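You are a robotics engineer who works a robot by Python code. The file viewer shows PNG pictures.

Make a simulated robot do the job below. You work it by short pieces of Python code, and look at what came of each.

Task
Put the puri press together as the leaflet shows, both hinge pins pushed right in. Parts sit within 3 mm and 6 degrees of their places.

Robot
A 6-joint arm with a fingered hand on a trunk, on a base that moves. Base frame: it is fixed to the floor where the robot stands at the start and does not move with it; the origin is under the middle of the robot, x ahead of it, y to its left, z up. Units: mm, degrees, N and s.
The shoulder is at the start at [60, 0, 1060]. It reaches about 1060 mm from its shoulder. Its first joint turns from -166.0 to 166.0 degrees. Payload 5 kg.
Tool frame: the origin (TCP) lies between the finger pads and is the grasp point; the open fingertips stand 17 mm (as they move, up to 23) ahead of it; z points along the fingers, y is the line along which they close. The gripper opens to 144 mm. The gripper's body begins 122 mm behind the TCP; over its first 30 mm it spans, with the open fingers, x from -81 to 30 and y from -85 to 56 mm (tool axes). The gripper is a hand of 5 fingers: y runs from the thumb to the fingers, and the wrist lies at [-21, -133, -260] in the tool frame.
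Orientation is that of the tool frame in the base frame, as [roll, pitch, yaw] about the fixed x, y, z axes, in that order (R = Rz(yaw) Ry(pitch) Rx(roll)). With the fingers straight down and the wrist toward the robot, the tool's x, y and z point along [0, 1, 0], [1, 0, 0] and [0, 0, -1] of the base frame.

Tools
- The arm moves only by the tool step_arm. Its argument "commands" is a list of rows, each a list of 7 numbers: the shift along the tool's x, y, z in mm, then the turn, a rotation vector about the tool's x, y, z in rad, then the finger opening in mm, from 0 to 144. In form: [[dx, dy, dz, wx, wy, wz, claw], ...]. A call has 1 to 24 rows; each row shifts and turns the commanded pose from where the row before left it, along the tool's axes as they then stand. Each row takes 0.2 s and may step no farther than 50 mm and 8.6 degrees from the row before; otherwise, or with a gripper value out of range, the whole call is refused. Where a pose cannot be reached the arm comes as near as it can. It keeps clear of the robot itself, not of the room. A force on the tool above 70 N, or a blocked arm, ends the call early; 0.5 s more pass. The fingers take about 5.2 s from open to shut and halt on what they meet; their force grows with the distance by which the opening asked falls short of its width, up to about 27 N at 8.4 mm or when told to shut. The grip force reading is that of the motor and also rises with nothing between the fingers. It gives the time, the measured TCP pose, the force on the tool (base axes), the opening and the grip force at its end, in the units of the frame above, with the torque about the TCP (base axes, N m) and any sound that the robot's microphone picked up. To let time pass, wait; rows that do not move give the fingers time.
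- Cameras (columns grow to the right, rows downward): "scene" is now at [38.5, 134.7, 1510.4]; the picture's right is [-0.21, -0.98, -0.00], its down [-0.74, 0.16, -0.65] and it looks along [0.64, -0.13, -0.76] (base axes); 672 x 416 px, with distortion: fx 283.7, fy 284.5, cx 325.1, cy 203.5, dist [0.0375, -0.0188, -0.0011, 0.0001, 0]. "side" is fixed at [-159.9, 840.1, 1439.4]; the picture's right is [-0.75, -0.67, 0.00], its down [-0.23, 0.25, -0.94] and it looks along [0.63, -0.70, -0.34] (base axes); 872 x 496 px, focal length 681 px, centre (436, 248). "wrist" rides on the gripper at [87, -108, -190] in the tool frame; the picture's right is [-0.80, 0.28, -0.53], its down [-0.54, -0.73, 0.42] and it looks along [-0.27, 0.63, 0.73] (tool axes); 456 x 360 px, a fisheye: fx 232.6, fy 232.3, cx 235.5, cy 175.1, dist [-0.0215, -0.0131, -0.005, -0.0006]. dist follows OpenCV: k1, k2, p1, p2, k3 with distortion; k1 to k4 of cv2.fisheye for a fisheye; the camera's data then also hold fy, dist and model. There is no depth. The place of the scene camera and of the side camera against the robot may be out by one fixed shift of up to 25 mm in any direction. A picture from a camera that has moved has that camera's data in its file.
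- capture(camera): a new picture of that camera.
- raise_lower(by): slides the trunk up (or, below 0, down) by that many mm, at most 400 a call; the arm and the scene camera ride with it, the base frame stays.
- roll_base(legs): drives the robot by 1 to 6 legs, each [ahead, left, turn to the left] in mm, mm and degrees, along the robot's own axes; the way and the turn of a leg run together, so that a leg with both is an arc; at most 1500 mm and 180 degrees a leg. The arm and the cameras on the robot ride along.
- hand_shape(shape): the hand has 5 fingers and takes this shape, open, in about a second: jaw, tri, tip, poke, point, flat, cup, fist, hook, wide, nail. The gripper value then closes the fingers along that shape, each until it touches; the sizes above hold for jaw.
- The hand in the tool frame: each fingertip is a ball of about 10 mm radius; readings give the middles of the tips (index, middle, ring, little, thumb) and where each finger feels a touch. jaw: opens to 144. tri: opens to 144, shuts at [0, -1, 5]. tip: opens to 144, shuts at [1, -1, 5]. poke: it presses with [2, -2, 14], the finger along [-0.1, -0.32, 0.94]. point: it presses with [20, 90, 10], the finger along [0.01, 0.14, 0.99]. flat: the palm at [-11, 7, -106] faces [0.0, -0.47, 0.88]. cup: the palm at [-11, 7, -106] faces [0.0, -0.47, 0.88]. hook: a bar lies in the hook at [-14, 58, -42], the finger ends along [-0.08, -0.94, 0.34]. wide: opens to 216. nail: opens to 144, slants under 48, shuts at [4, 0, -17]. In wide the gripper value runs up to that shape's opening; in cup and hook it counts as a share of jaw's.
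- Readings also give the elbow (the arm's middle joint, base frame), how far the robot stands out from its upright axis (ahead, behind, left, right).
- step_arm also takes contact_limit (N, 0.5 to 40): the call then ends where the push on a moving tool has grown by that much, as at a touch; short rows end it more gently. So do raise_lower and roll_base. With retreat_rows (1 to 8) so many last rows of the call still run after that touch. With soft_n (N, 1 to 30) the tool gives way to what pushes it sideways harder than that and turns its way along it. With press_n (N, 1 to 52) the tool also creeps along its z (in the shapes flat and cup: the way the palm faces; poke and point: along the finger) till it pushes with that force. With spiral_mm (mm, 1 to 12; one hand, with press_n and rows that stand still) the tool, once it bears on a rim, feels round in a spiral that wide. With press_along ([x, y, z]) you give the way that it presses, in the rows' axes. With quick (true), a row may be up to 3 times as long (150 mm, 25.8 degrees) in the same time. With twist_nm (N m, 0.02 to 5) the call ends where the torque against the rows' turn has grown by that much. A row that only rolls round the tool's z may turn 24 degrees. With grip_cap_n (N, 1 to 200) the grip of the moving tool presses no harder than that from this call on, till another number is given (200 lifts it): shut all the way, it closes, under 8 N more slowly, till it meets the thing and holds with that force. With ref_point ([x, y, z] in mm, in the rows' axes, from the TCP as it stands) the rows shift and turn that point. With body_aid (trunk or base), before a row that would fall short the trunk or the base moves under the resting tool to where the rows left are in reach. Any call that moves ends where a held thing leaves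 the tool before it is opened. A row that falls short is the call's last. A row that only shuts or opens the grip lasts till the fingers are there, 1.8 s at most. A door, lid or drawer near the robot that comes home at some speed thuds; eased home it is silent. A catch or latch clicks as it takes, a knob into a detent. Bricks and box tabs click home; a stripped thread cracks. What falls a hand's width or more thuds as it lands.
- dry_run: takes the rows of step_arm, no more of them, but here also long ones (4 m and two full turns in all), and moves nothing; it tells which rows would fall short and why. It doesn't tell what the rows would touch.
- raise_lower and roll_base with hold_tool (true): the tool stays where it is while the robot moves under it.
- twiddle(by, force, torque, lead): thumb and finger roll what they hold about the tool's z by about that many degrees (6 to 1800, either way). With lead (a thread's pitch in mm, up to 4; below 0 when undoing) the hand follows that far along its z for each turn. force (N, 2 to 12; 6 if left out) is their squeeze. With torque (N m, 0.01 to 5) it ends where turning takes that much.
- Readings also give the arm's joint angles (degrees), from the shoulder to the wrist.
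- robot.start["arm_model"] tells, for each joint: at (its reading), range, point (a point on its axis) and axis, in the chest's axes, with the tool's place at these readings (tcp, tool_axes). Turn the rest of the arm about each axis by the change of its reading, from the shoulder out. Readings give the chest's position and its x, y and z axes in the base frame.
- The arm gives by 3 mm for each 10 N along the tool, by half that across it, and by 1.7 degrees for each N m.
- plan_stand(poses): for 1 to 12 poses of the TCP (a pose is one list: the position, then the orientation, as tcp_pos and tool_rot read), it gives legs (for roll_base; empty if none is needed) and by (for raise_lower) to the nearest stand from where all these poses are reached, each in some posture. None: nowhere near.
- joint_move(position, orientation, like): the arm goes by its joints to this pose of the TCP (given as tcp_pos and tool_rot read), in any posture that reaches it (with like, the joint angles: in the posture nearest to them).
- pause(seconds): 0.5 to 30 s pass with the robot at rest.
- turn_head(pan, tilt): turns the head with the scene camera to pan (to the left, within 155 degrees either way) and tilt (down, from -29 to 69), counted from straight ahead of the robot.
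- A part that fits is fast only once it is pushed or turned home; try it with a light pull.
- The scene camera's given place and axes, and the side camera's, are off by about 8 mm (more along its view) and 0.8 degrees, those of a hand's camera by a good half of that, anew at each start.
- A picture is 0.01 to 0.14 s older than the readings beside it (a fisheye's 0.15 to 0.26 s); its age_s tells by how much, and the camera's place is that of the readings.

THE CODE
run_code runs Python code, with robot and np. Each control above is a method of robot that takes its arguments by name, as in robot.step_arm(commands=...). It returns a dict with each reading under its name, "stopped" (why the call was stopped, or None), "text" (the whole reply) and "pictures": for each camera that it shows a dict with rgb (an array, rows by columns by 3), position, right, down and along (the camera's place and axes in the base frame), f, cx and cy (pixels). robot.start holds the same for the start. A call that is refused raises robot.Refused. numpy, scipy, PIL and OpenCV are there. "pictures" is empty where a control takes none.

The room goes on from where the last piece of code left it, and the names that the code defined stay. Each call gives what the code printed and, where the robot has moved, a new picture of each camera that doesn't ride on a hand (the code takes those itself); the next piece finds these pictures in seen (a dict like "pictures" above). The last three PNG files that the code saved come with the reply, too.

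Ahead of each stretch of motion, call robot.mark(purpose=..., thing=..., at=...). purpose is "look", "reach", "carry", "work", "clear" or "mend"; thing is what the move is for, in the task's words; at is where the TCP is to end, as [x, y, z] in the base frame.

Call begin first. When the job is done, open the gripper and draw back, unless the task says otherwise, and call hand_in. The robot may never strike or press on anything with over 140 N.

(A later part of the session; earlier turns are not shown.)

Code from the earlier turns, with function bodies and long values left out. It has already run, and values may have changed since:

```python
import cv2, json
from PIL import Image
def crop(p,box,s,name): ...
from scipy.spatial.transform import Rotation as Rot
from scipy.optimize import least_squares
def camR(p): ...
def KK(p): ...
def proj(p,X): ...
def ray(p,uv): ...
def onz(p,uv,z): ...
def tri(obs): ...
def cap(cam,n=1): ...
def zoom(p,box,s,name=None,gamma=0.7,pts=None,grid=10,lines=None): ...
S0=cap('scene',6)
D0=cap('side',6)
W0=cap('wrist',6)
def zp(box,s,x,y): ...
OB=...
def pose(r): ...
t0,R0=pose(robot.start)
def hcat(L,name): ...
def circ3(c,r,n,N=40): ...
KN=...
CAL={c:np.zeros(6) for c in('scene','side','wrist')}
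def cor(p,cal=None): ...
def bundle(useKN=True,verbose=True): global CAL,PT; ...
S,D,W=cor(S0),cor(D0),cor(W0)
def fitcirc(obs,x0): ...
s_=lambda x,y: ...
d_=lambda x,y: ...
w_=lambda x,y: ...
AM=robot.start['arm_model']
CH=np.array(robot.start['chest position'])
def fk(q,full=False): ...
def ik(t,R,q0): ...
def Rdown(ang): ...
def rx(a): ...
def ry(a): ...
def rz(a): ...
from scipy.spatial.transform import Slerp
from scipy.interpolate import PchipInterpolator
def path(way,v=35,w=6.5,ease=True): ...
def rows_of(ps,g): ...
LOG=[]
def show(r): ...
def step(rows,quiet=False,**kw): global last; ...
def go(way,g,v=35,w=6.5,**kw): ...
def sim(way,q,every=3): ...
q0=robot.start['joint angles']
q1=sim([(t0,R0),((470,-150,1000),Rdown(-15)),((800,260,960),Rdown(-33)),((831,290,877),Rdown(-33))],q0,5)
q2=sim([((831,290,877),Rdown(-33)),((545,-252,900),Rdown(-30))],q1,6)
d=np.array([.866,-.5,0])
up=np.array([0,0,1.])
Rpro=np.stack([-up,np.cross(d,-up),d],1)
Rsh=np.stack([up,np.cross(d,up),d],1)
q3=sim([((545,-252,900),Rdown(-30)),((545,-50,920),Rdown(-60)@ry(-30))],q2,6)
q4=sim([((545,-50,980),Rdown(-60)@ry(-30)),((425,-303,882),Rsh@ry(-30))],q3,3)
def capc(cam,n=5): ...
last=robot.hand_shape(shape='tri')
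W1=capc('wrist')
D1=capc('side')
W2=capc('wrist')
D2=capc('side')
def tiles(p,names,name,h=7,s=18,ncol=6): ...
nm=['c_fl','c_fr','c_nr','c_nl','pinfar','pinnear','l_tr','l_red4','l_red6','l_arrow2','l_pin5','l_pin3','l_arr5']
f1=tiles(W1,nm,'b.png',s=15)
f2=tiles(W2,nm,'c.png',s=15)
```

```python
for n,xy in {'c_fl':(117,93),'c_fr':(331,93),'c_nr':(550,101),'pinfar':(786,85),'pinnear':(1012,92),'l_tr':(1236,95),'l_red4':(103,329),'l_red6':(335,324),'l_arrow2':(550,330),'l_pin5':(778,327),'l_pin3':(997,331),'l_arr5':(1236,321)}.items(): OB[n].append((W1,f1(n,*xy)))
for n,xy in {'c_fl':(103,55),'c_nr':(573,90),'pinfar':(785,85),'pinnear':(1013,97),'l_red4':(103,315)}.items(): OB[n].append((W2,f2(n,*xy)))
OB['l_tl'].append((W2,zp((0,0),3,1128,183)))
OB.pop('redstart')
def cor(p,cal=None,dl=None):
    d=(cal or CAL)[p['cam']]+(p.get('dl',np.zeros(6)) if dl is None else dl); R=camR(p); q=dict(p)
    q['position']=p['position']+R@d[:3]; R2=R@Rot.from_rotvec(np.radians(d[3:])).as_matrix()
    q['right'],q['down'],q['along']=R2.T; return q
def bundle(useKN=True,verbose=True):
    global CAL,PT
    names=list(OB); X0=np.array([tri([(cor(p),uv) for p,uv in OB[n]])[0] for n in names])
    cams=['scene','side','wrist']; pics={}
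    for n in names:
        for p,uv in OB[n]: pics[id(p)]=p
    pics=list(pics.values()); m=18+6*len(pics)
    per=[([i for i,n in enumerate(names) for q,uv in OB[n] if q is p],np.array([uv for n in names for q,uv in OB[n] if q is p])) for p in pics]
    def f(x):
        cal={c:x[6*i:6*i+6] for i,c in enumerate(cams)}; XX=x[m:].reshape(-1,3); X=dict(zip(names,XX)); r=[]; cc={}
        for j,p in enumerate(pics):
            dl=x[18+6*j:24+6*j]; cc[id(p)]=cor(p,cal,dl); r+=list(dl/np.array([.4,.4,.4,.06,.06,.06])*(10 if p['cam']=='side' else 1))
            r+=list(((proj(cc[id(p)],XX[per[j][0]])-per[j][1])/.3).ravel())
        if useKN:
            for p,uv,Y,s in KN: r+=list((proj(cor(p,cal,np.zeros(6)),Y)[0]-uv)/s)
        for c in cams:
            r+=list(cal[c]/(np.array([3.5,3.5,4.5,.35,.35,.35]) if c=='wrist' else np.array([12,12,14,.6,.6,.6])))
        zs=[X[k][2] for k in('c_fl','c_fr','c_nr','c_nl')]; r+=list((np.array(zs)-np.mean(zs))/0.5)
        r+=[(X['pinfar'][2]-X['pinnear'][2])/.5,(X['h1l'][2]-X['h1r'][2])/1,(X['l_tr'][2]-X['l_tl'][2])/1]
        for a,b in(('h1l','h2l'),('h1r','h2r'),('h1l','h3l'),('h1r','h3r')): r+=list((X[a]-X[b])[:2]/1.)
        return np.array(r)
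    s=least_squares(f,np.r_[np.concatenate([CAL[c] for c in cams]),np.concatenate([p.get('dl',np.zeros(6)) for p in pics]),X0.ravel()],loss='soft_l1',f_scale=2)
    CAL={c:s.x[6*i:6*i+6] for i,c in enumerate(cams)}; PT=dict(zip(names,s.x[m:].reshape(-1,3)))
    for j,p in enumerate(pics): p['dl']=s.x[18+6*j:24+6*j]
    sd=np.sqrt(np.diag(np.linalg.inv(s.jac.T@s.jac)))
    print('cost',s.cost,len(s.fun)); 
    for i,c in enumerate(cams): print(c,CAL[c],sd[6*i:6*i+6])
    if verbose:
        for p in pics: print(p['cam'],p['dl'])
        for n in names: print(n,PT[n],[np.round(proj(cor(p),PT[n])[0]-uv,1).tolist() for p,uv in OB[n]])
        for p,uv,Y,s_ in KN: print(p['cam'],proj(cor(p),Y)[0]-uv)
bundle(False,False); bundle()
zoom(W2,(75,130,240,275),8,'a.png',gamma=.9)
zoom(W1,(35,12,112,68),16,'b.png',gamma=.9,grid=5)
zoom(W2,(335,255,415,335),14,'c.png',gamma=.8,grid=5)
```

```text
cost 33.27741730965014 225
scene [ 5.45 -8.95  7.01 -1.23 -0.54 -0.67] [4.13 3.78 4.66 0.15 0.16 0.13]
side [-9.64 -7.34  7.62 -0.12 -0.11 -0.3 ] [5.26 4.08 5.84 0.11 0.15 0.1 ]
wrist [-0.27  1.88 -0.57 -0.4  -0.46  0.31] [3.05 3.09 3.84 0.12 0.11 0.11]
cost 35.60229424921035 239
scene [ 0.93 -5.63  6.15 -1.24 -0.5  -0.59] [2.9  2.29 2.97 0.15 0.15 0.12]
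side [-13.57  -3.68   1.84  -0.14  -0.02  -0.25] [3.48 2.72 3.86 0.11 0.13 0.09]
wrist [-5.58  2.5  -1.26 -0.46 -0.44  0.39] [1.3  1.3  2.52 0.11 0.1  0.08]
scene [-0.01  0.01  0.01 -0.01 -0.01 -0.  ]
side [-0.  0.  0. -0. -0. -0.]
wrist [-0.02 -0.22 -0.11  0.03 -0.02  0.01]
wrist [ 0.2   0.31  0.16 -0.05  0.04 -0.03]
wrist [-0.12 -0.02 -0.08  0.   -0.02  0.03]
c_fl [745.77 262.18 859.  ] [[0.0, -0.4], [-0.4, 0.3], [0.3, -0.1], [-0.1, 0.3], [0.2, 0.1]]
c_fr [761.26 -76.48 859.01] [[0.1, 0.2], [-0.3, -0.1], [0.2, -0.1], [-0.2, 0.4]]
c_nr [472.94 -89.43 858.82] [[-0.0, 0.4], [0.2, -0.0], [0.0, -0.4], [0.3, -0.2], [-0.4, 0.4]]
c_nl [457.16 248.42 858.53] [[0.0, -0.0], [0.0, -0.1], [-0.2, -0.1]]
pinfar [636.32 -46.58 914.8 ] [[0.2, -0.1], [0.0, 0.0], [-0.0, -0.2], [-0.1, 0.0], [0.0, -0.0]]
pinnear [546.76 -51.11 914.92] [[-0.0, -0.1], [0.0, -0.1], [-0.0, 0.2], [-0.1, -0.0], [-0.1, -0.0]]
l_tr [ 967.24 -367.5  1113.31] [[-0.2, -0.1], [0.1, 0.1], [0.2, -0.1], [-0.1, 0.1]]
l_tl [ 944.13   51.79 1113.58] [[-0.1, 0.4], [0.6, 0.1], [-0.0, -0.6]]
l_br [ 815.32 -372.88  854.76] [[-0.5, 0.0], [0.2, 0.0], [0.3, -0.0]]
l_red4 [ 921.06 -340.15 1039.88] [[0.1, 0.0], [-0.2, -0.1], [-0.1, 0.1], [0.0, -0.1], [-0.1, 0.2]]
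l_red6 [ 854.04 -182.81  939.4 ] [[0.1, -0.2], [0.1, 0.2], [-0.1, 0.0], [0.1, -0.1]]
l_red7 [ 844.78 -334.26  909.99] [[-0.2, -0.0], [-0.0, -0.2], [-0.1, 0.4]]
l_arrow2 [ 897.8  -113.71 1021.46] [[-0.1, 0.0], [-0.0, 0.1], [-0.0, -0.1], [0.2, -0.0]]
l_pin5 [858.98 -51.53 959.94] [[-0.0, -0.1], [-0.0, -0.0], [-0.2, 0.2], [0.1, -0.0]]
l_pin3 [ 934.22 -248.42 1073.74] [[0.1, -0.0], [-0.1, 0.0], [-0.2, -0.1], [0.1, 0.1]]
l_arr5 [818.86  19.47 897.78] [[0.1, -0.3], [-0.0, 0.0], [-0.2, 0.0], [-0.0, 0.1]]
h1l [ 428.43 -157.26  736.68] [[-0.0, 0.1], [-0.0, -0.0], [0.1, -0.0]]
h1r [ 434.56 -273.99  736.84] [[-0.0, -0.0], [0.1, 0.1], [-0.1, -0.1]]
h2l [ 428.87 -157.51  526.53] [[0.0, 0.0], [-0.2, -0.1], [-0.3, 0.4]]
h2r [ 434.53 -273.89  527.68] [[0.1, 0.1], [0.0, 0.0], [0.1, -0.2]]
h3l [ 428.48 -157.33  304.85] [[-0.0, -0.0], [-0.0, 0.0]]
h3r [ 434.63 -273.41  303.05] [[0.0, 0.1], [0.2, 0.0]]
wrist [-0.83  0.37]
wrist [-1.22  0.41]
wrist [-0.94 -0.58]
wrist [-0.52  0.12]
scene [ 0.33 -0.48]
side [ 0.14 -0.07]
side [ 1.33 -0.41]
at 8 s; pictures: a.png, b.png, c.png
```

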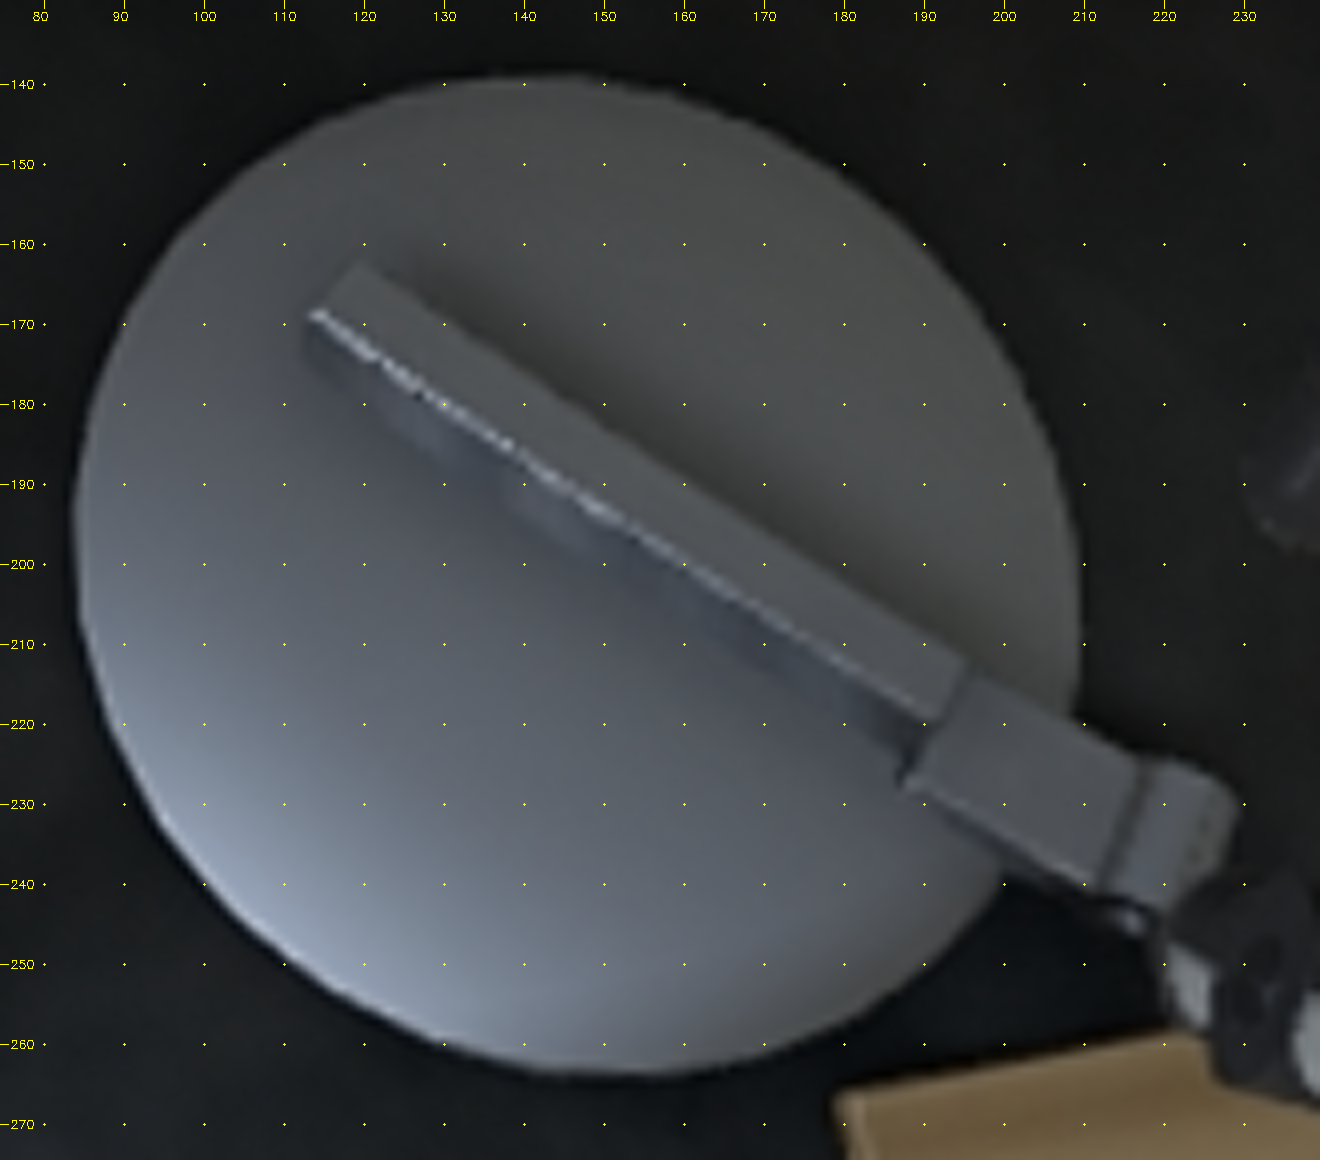

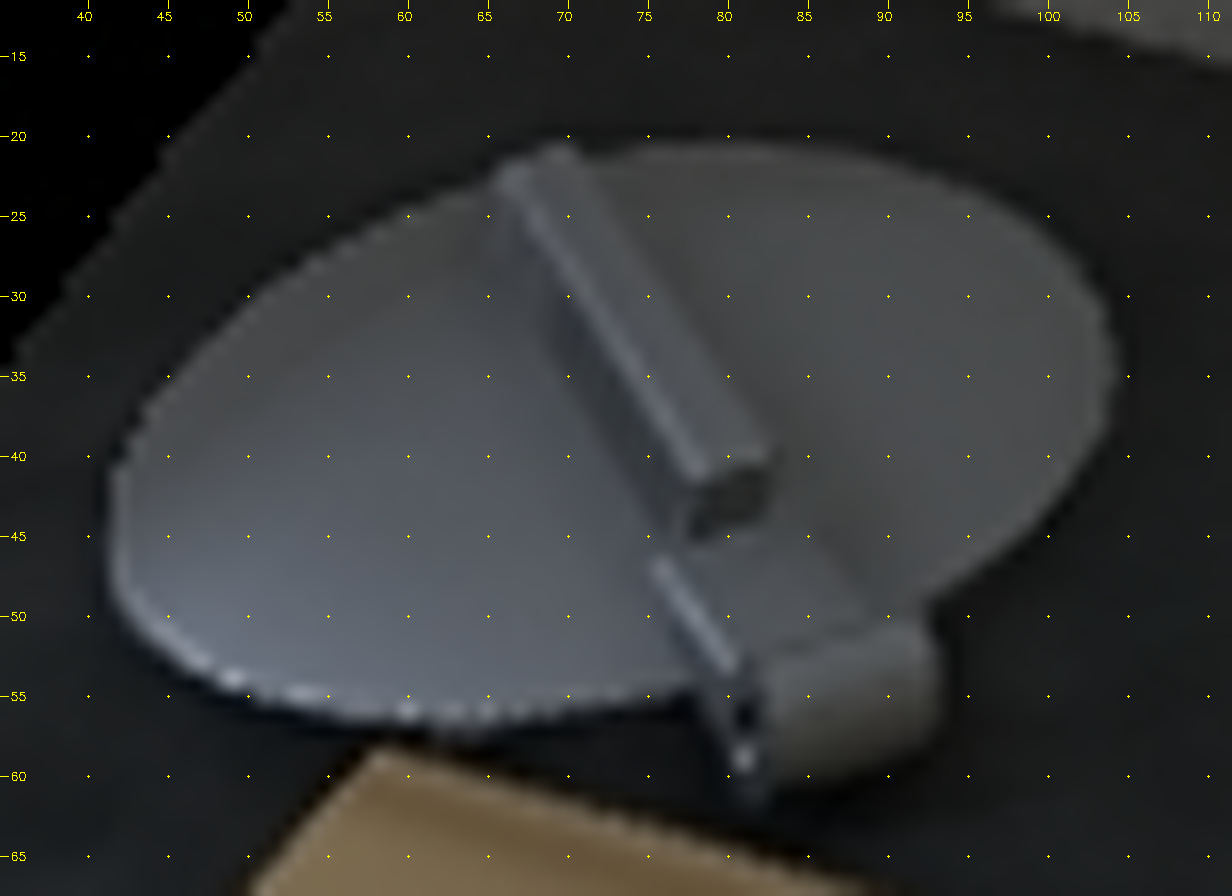

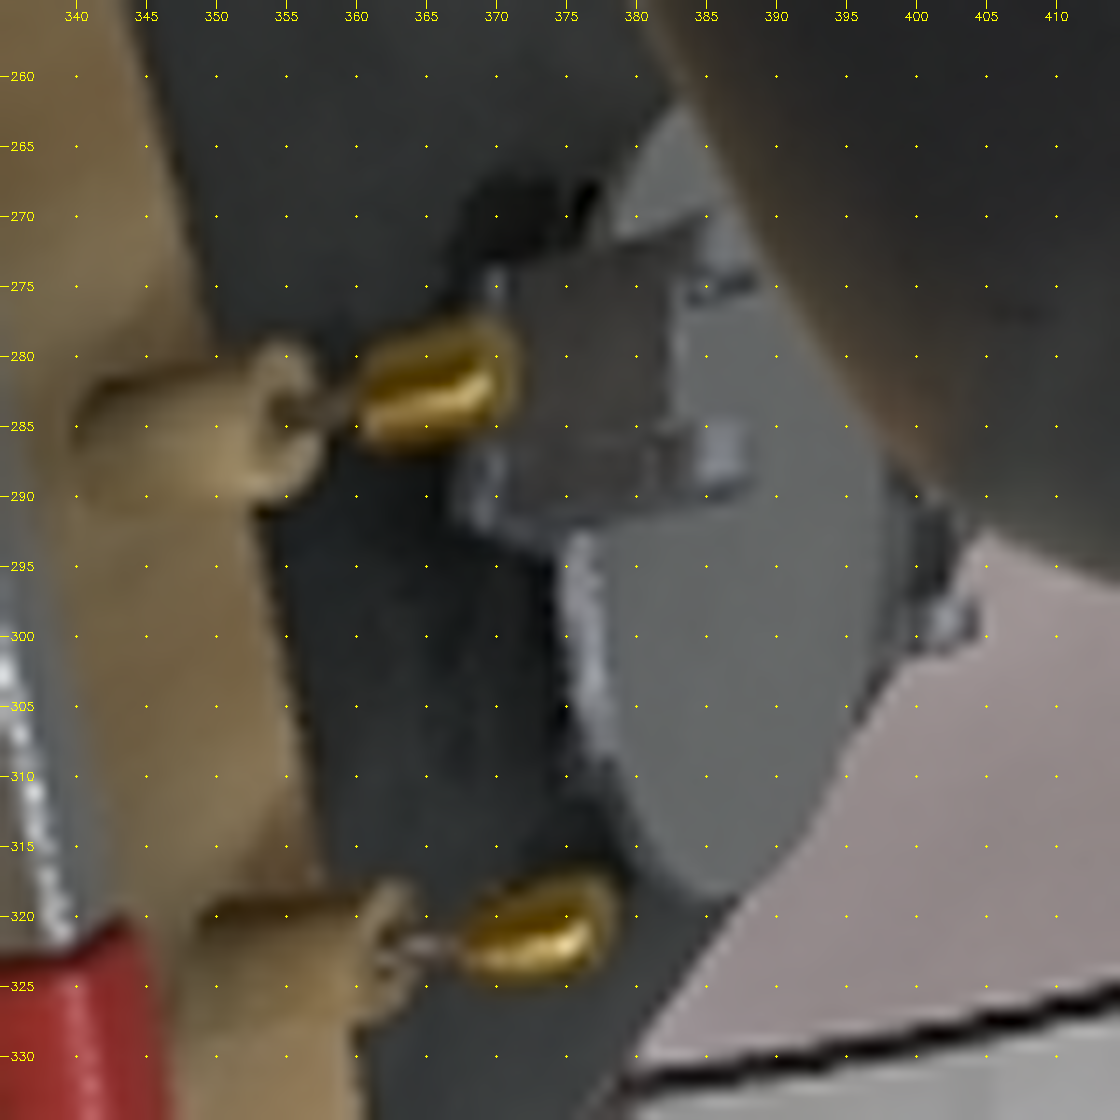

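```python
S,D,W,Wa,Wb=[cor(p) for p in(S0,D0,W0,W1,W2)]
b_=lambda x,y:zp((75,130),8,x,y); a_=lambda x,y:zp((35,12),16,x,y); d_=lambda x,y:zp((175,320),10,x,y); s_=lambda x,y:zp((205,135),18,x,y)
Q={}
for n,o in {'A':[(Wb,b_(311,315)),(Wa,a_(503,178)),(D,d_(226,265))],'B':[(Wb,b_(929,722)),(Wa,a_(700,478)),(D,d_(892,194))],
 'A2':[(Wb,b_(360,259)),(Wa,a_(572,143))],'B2':[(Wb,b_(968,657)),(Wa,a_(774,453))],
 'tongue':[(Wb,b_(908,782)),(Wa,a_(657,562)),(D,d_(910,261))],'hole':[(Wa,a_(744,730)),(D,d_(1163,260)),(S,s_(1000,574))]}.items():
    Q[n],e=tri(o); print(n,Q[n],e)
u=Q['A']-Q['B']; print('len',np.linalg.norm(u),'ang',np.degrees(np.arctan2(u[1],u[0])))
def onplane(p,uv,P0,n):
    d=ray(p,uv); t=((np.array(P0)-p['position'])@n)/(d@n); return np.squeeze(p['position']+d*t[:,None])
n=np.cross(u,[0,0,1]); n/=np.linalg.norm(n)
print('rib foot',onplane(D,[d_(232,348),d_(400,326),d_(560,308),d_(700,296),d_(850,280)],Q['A'],n))
print('top',onz(Wb,[b_(311,317),b_(927,724),b_(360,259),b_(968,657)],875))
print(fitcirc([(Wb,[b_(*a) for a in[(72,520),(540,73),(200,210),(900,227),(1082,610),(900,985),(620,1077),(300,966),(140,790)]]),
 (D,[d_(*a) for a in[(55,390),(690,94),(300,168),(950,140),(150,517),(450,565),(800,488),(1000,370)]]),
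 (Wa,[a_(*a) for a in[(107,540),(300,268),(750,140),(1000,203),(1117,360),(1030,535),(450,730),(200,680)]])],[830,270,860,80]))
def tipL(p):
    q=cor(p); t,R=p['tcp']; return [proj(q,circ3(c,10,c-q['position'])) for c in (t+p['tips']@R.T)[[0,1,4]]]
hcat([zoom(W2,(205,160,295,280),7,lines=tipL(W2),gamma=.5),zoom(D1,(480,170,570,290),7,lines=tipL(D1),gamma=.6)],'a.png')
zoom(D2,(240,210,335,325),7,'b.png',lines=tipL(D2),gamma=.6)
```

```text
A [861.78 337.74 873.39] [array([1.2, 0.7]), array([ 0.2, -0.7]), array([-0.5,  1. ])]
B [799.1  245.11 874.24] [array([1.4, 0.4]), array([ 0.1, -0.1]), array([-0.9,  0.6])]
A2 [872.52 331.79 873.43] [array([ 0., -0.]), array([-0.,  0.])]
B2 [809.68 238.81 873.94] [array([-0.2,  0.2]), array([ 0.1, -0.1])]
tongue [792.38 246.24 863.81] [array([0.9, 0.3]), array([ 0.1, -0.2]), array([-0.5,  0.5])]
hole [765.31 210.89 861.47] [array([-0.2,  0.7]), array([-0.1, -0.3]), array([-0.2, -0.3])]
len 111.85486342927847 ang 55.916071989766095
rib foot [[861.64 337.54 859.12]
 [845.89 314.26 859.8 ]
 [830.76 291.9  859.87]
 [817.44 272.21 859.2 ]
 [802.99 250.85 859.09]]
top [[861.51 339.41 875.  ]
 [799.22 247.58 875.  ]
 [871.66 331.96 875.  ]
 [809.65 239.05 875.  ]]
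(array([836.14, 289.65, 855.28,  84.94]), array([ 1.72,  1.11,  1.58, -1.03, -1.18, -1.33, -0.25,  0.16,  1.31, -1.15,  1.83, -0.27,  2.1 , -0.18, -0.01, -2.08, -0.25,  0.01, -2.13, -1.07,
       -1.07, -0.46,  0.08,  1.27,  1.28]))
[(840, 630, 3), (840, 630, 3)]
at 8 s; pictures: a.png, b.png
```

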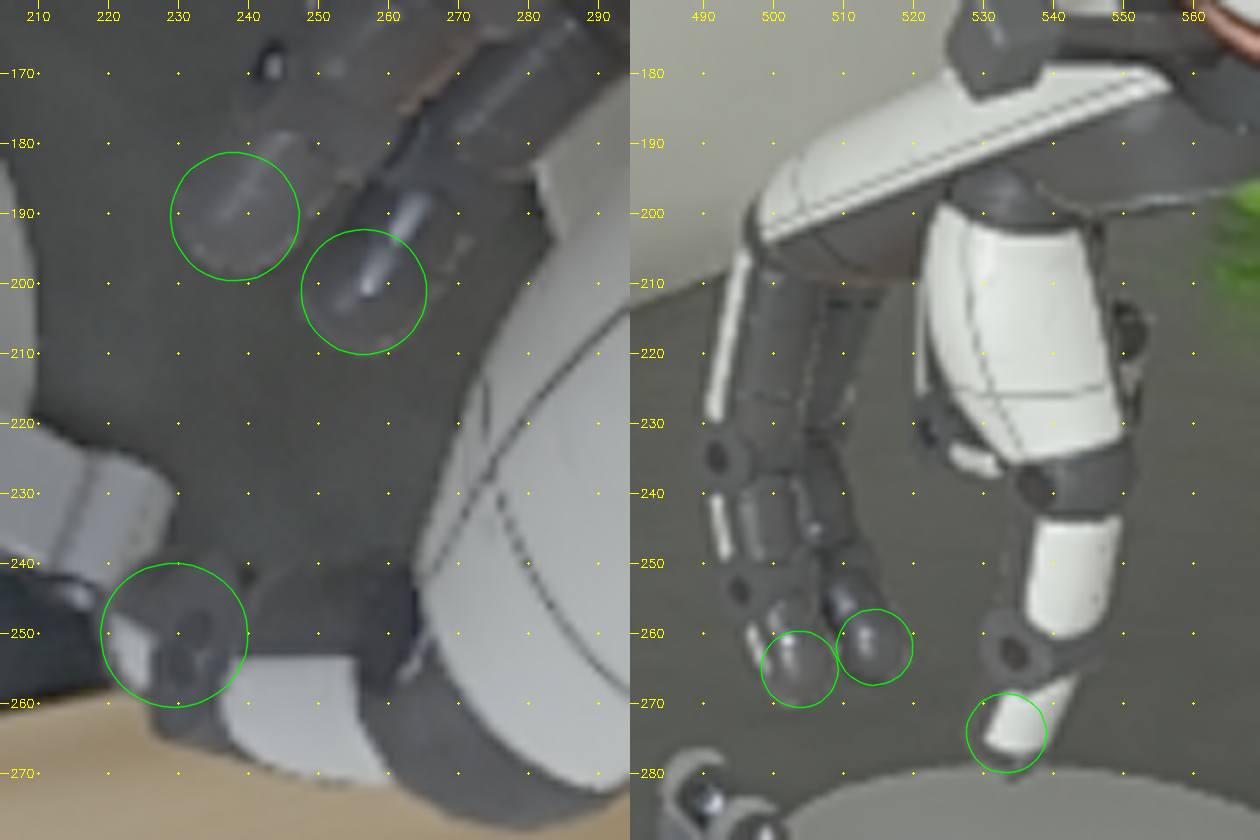

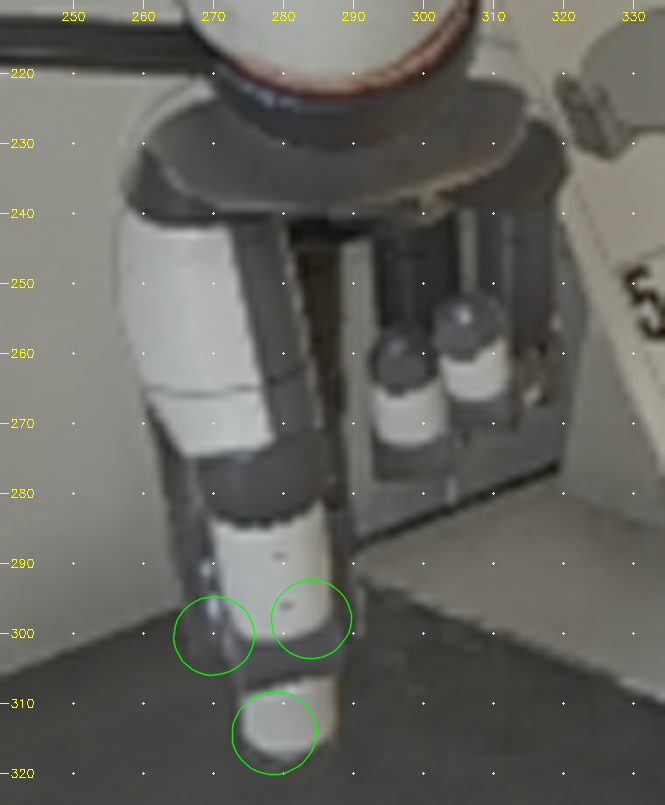

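```python
Rg=Rdown(-34)@rx(-2)
go([((822,271,915),Rg),((832.3,283.8,895),Rg),((832.3,283.8,882),Rg)],32,v=25)
W3=capc('wrist'); D3=capc('side')
hcat([zoom(W3,(150,130,300,290),6,lines=tipL(W3),gamma=.6),zoom(D3,(175,290,305,385),6,lines=tipL(D3),gamma=.6)],'a.png')
```

```text
{'stopped': None, 'time': 9.8, 'tcp_pos': [831.7, 283.7, 882.9], 'tool_rot': [177.9, 0.0, 56.1], 'ft_force': [-0.1, 0.6, 1.8], 'moment': [-0.03, -0.03, 0.01], 'grip_width': 30.9, 'grip_force': 0.1, 'fingertips': [[12.4, 25.3, 6.5], [-11.7, 26.0, 6.0], [-35.4, -10.5, -78.1], [-51.8, -10.8, -86.4], [-0.3, -27.3, 3.9]], 'joint angles': [-28.3, 58.3, 0.0, 47.5, -59.5, 70.9, 58.6]}
{'touch': [None, None, None, None, [-6.6, -30.1, 16.8]], "joints allow a turn about the tool's z of": [10.0, -100.0]}
[(960, 900, 3), (570, 780, 3)]
at 10 s; pictures: scene, side, a.png
```

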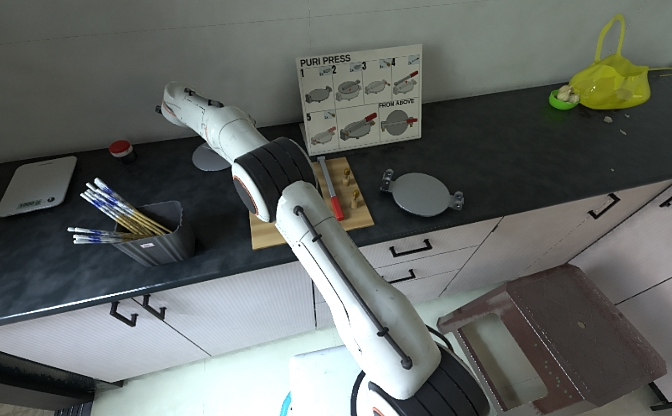

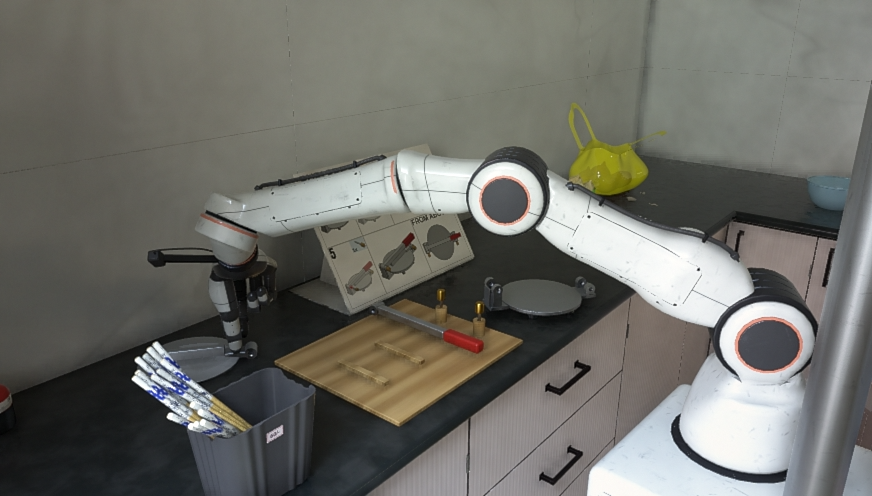

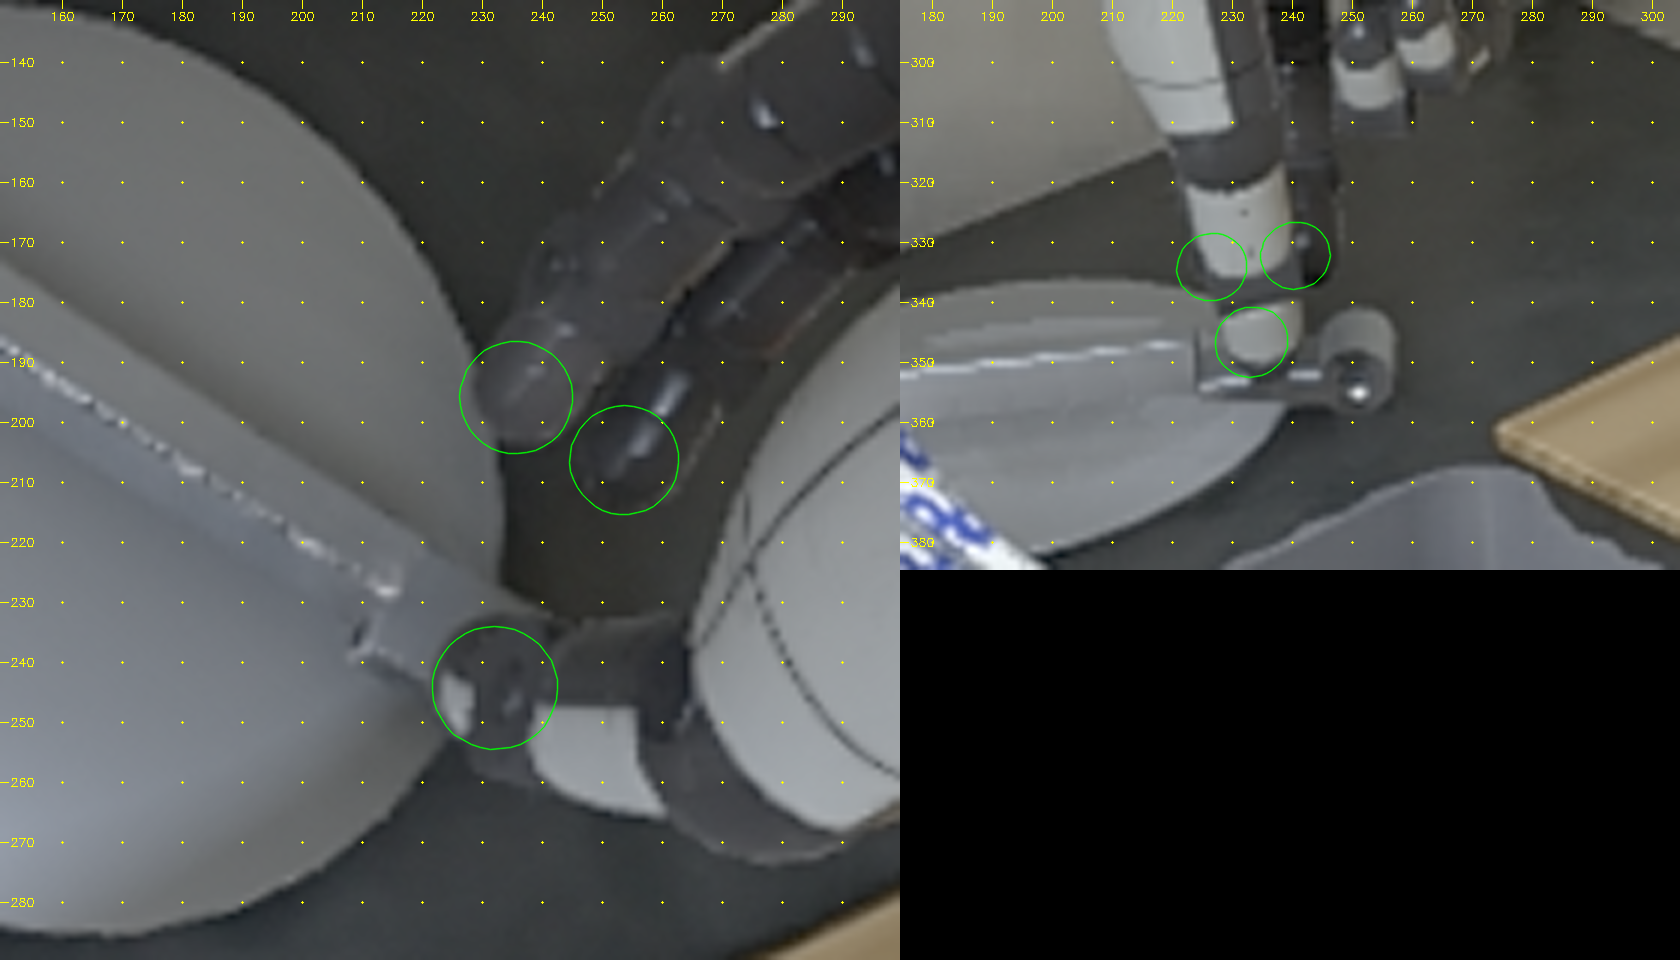

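```python
print(last['text'])
W3=capc('wrist'); D3=capc('side')
zoom(W3,(70,120,250,295),7,'a.png',gamma=.8)
zoom(D3,(135,315,275,395),10,'b.png',gamma=.8)
```

```text
time: 9.8
tcp_pos: [831.7, 283.7, 882.9]
tool_rot: [177.9, 0.0, 56.1]
ft_force: [-0.1, 0.6, 1.8]
moment: [-0.03, -0.03, 0.01]
grip_width: 30.9
grip_force: 0.1
shape: tri
fingertips: [[12.4, 25.3, 6.5], [-11.7, 26.0, 6.0], [-35.4, -10.5, -78.1], [-51.8, -10.8, -86.4], [-0.3, -27.3, 3.9]]
touch: [-, -, -, -, [-6.6, -30.1, 16.8]]
joint angles: [-28.3, 58.3, 0.0, 47.5, -59.5, 70.9, 58.6]
elbow: [341.7, 150.5, 1210.9]
joints allow a turn about the tool's z of: [10.0, -100.0]
trunk travel left (down, up): [-469.0, 121.0]
robot x, y, heading: [-2.5, -2.2, 0.0]
stands out: [899.0, 319.0, 450.0, 319.0]
chest position: [1.4, 2.2, 1059.4]
chest axes: [[1.0, 0.0001, -0.0016], [-0.0001, 1.0, -0.0014], [0.0016, 0.0014, 1.0]]
head pan, tilt: [-11.9, 49.4]
at 10 s; pictures: a.png, b.png
```

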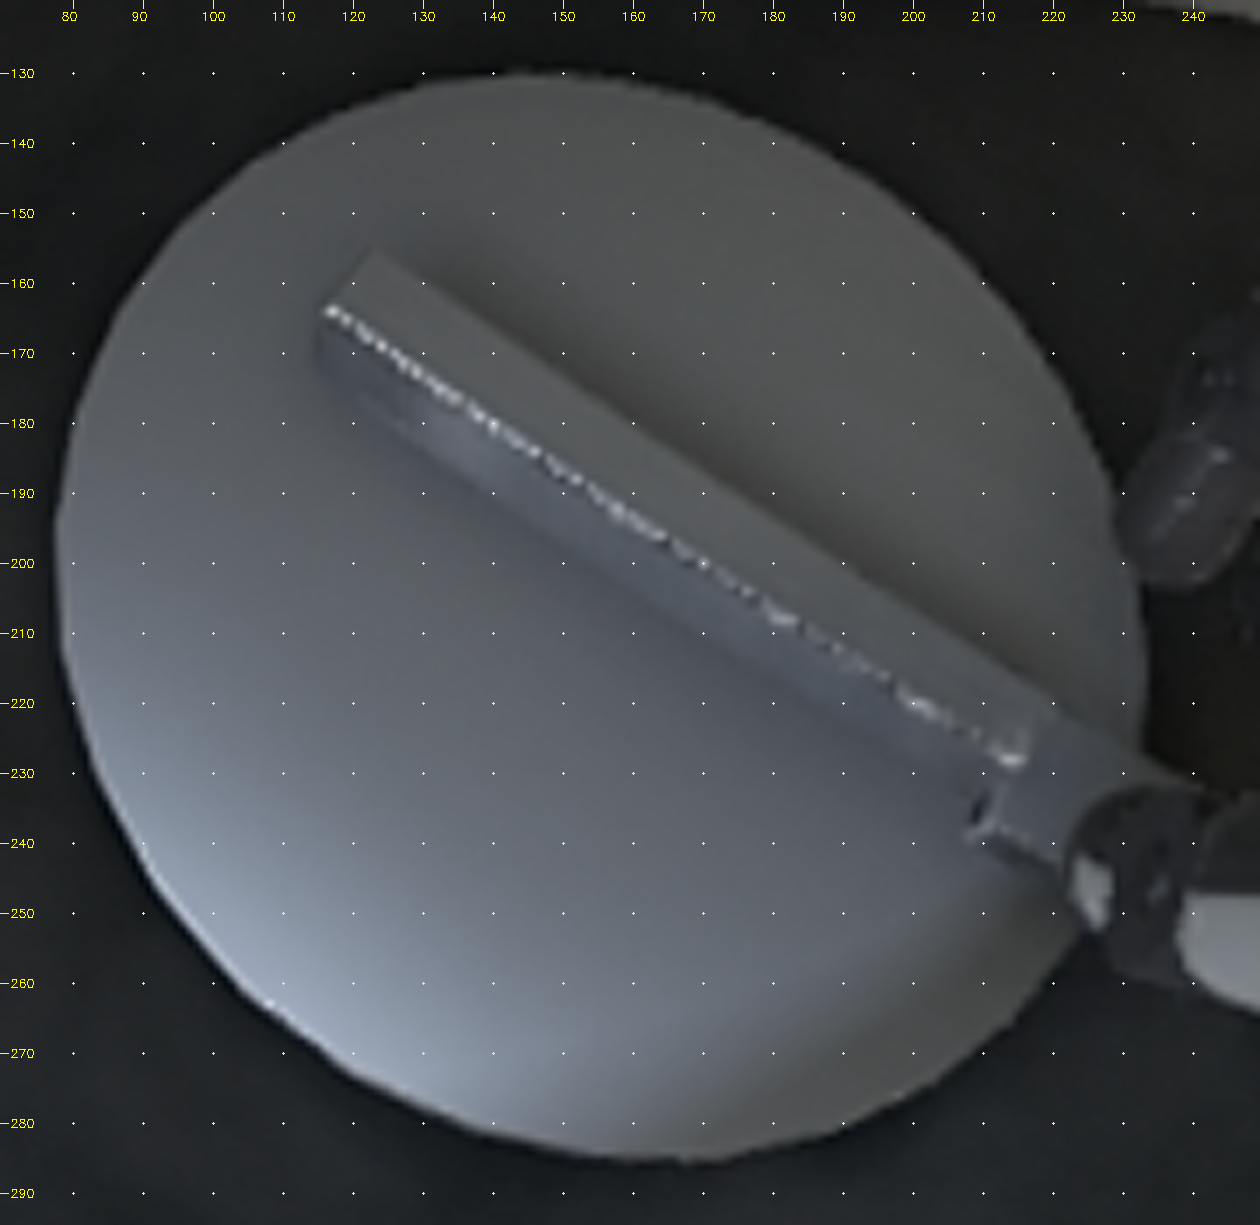

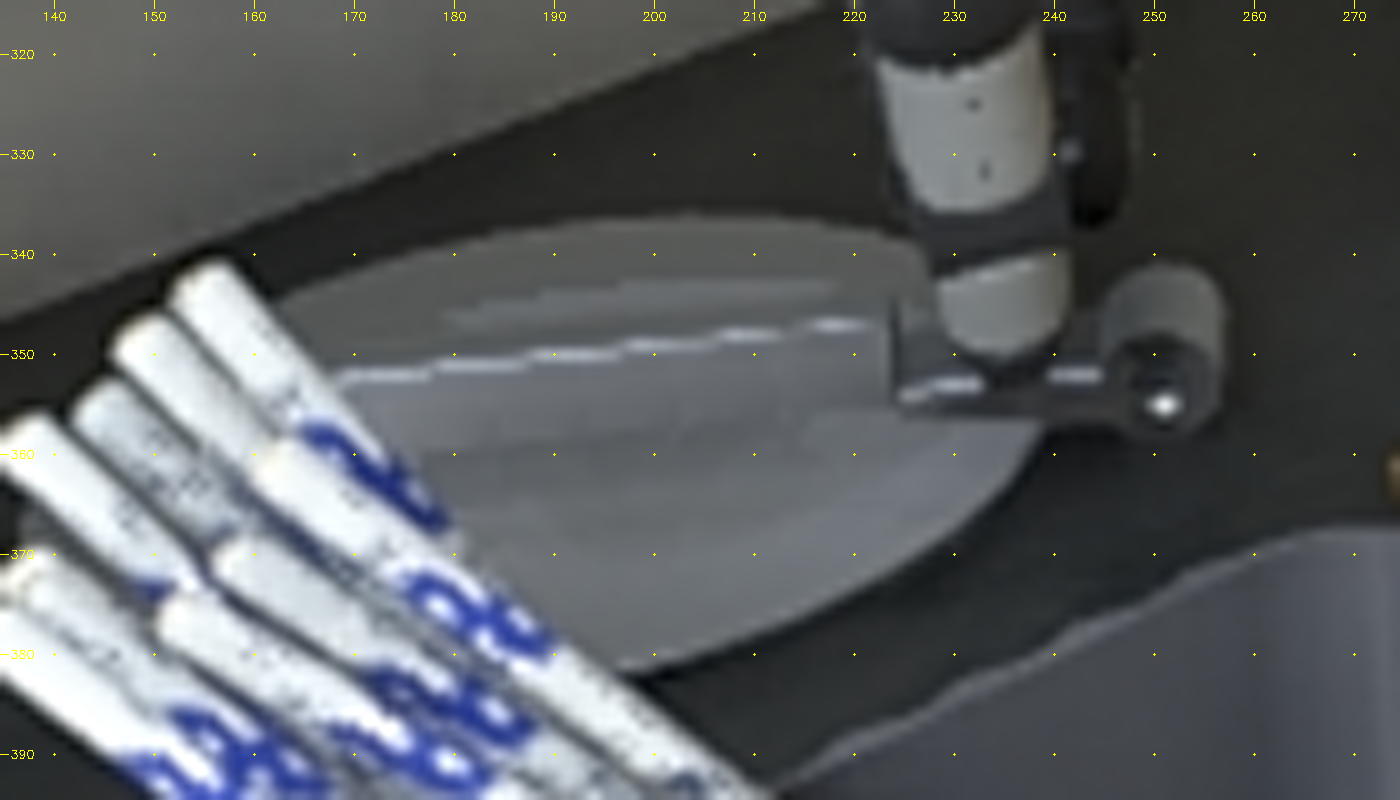

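```python
Wc=cor(W3); c_=lambda x,y:zp((70,120),7,x,y); d_=lambda x,y:zp((135,315),10,x,y)
print(tri([(Wc,c_(1020,768)),(D,d_(890,320))])); print(tri([(Wc,c_(975,835)),(D,d_(903,395))]))
X=onz(Wc,[c_(321,313),c_(1018,770),c_(375,248),c_(1050,690)],874.5); print(X, X.mean(0)); u=X[0]-X[1]+X[2]-X[3]; print(np.degrees(np.arctan2(u[1],u[0])))
def edgepts(p,L,rng=2.5,sign=0,thr=3):
    # refine a projected polyline to the strongest edge along its normal
    from scipy.ndimage import map_coordinates
    g=p['rgbf'].mean(2); L=np.asarray(L); T=np.gradient(L,axis=0); T/=np.linalg.norm(T,axis=1)[:,None]; N=np.c_[T[:,1],-T[:,0]]
    s=np.arange(-rng,rng+.01,.1); out=[]
    for a,nn in zip(L,N):
        q=a+np.outer(s,nn); v=map_coordinates(g,[q[:,1],q[:,0]],order=3,prefilter=False); dv=np.gradient(v,.1)
        dv=np.abs(dv) if sign==0 else sign*dv; i=dv.argmax()
        if dv[i]>thr and 0<i<len(s)-1: out.append(q[i])
    return np.array(out)
e=[c_(*a) for a in[(53,540),(540,70),(200,210),(900,195),(1148,670),(1000,1035),(680,1160),(270,1010),(140,853)]]
cc,res=fitcirc([(Wc,e),(D,[d_(700,211),d_(400,260),d_(800,620),d_(1000,485),d_(20,520)])],[850,360,856,85]); print(cc,res)
ang=np.degrees(np.arctan2(u[1],u[0])); uu=u/np.linalg.norm(u); G=X.mean(0)-6.5*uu; G[2]=881
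Rg=Rdown(ang-90)@rx(-2); t,R=pose(last)
way=[(t+[0,0,16],R),(np.r_[(t[:2]+G[:2])/2,903],Rg),(np.r_[G[:2],897],Rg),(G,Rg)]
print(G,robot.dry_run(commands=rows_of(path([pose(last)]+way,20),32))['text'])
```

```text
(array([825.97, 308.93, 874.49]), [array([2., 0.]), array([-0.9,  0.7])])
(array([819.16, 311.99, 863.61]), [array([2. , 0.1]), array([-1. ,  0.7])])
[[890.6  402.77 874.5 ]
 [825.91 311.52 874.5 ]
 [901.04 395.3  874.5 ]
 [837.07 303.62 874.5 ]] [863.65 353.3  874.5 ]
54.880537819483315
[865.08 353.46 855.31  84.85] [ 1.05  0.4  -0.23  0.39 -1.08 -0.37 -0.19  0.26  0.29  2.33 -1.66  0.62 -0.43 -1.39]
[859.91 347.98 881.  ] would fall short: row 5, 6 (row 5: the arm is stretched; short by 18.0 mm and 0.0 degrees; no clear posture reaches the last pose from here; it does with the base 100.0 mm ahead and 0.0 to the left; it does with the tool turned by [25.0, -17.0, 1.0] degrees about the base axes; with body_aid the robot looks for a place from which the rows are in reach)
fingertips at the last pose, as now bent (base frame): [[890.0, 343.0, 874.0], [876.0, 324.0, 874.0], [830.0, 326.0, 957.0], [820.0, 314.0, 966.0], [840.0, 364.0, 875.0]]
at 10 s; pictures: scene, side
```

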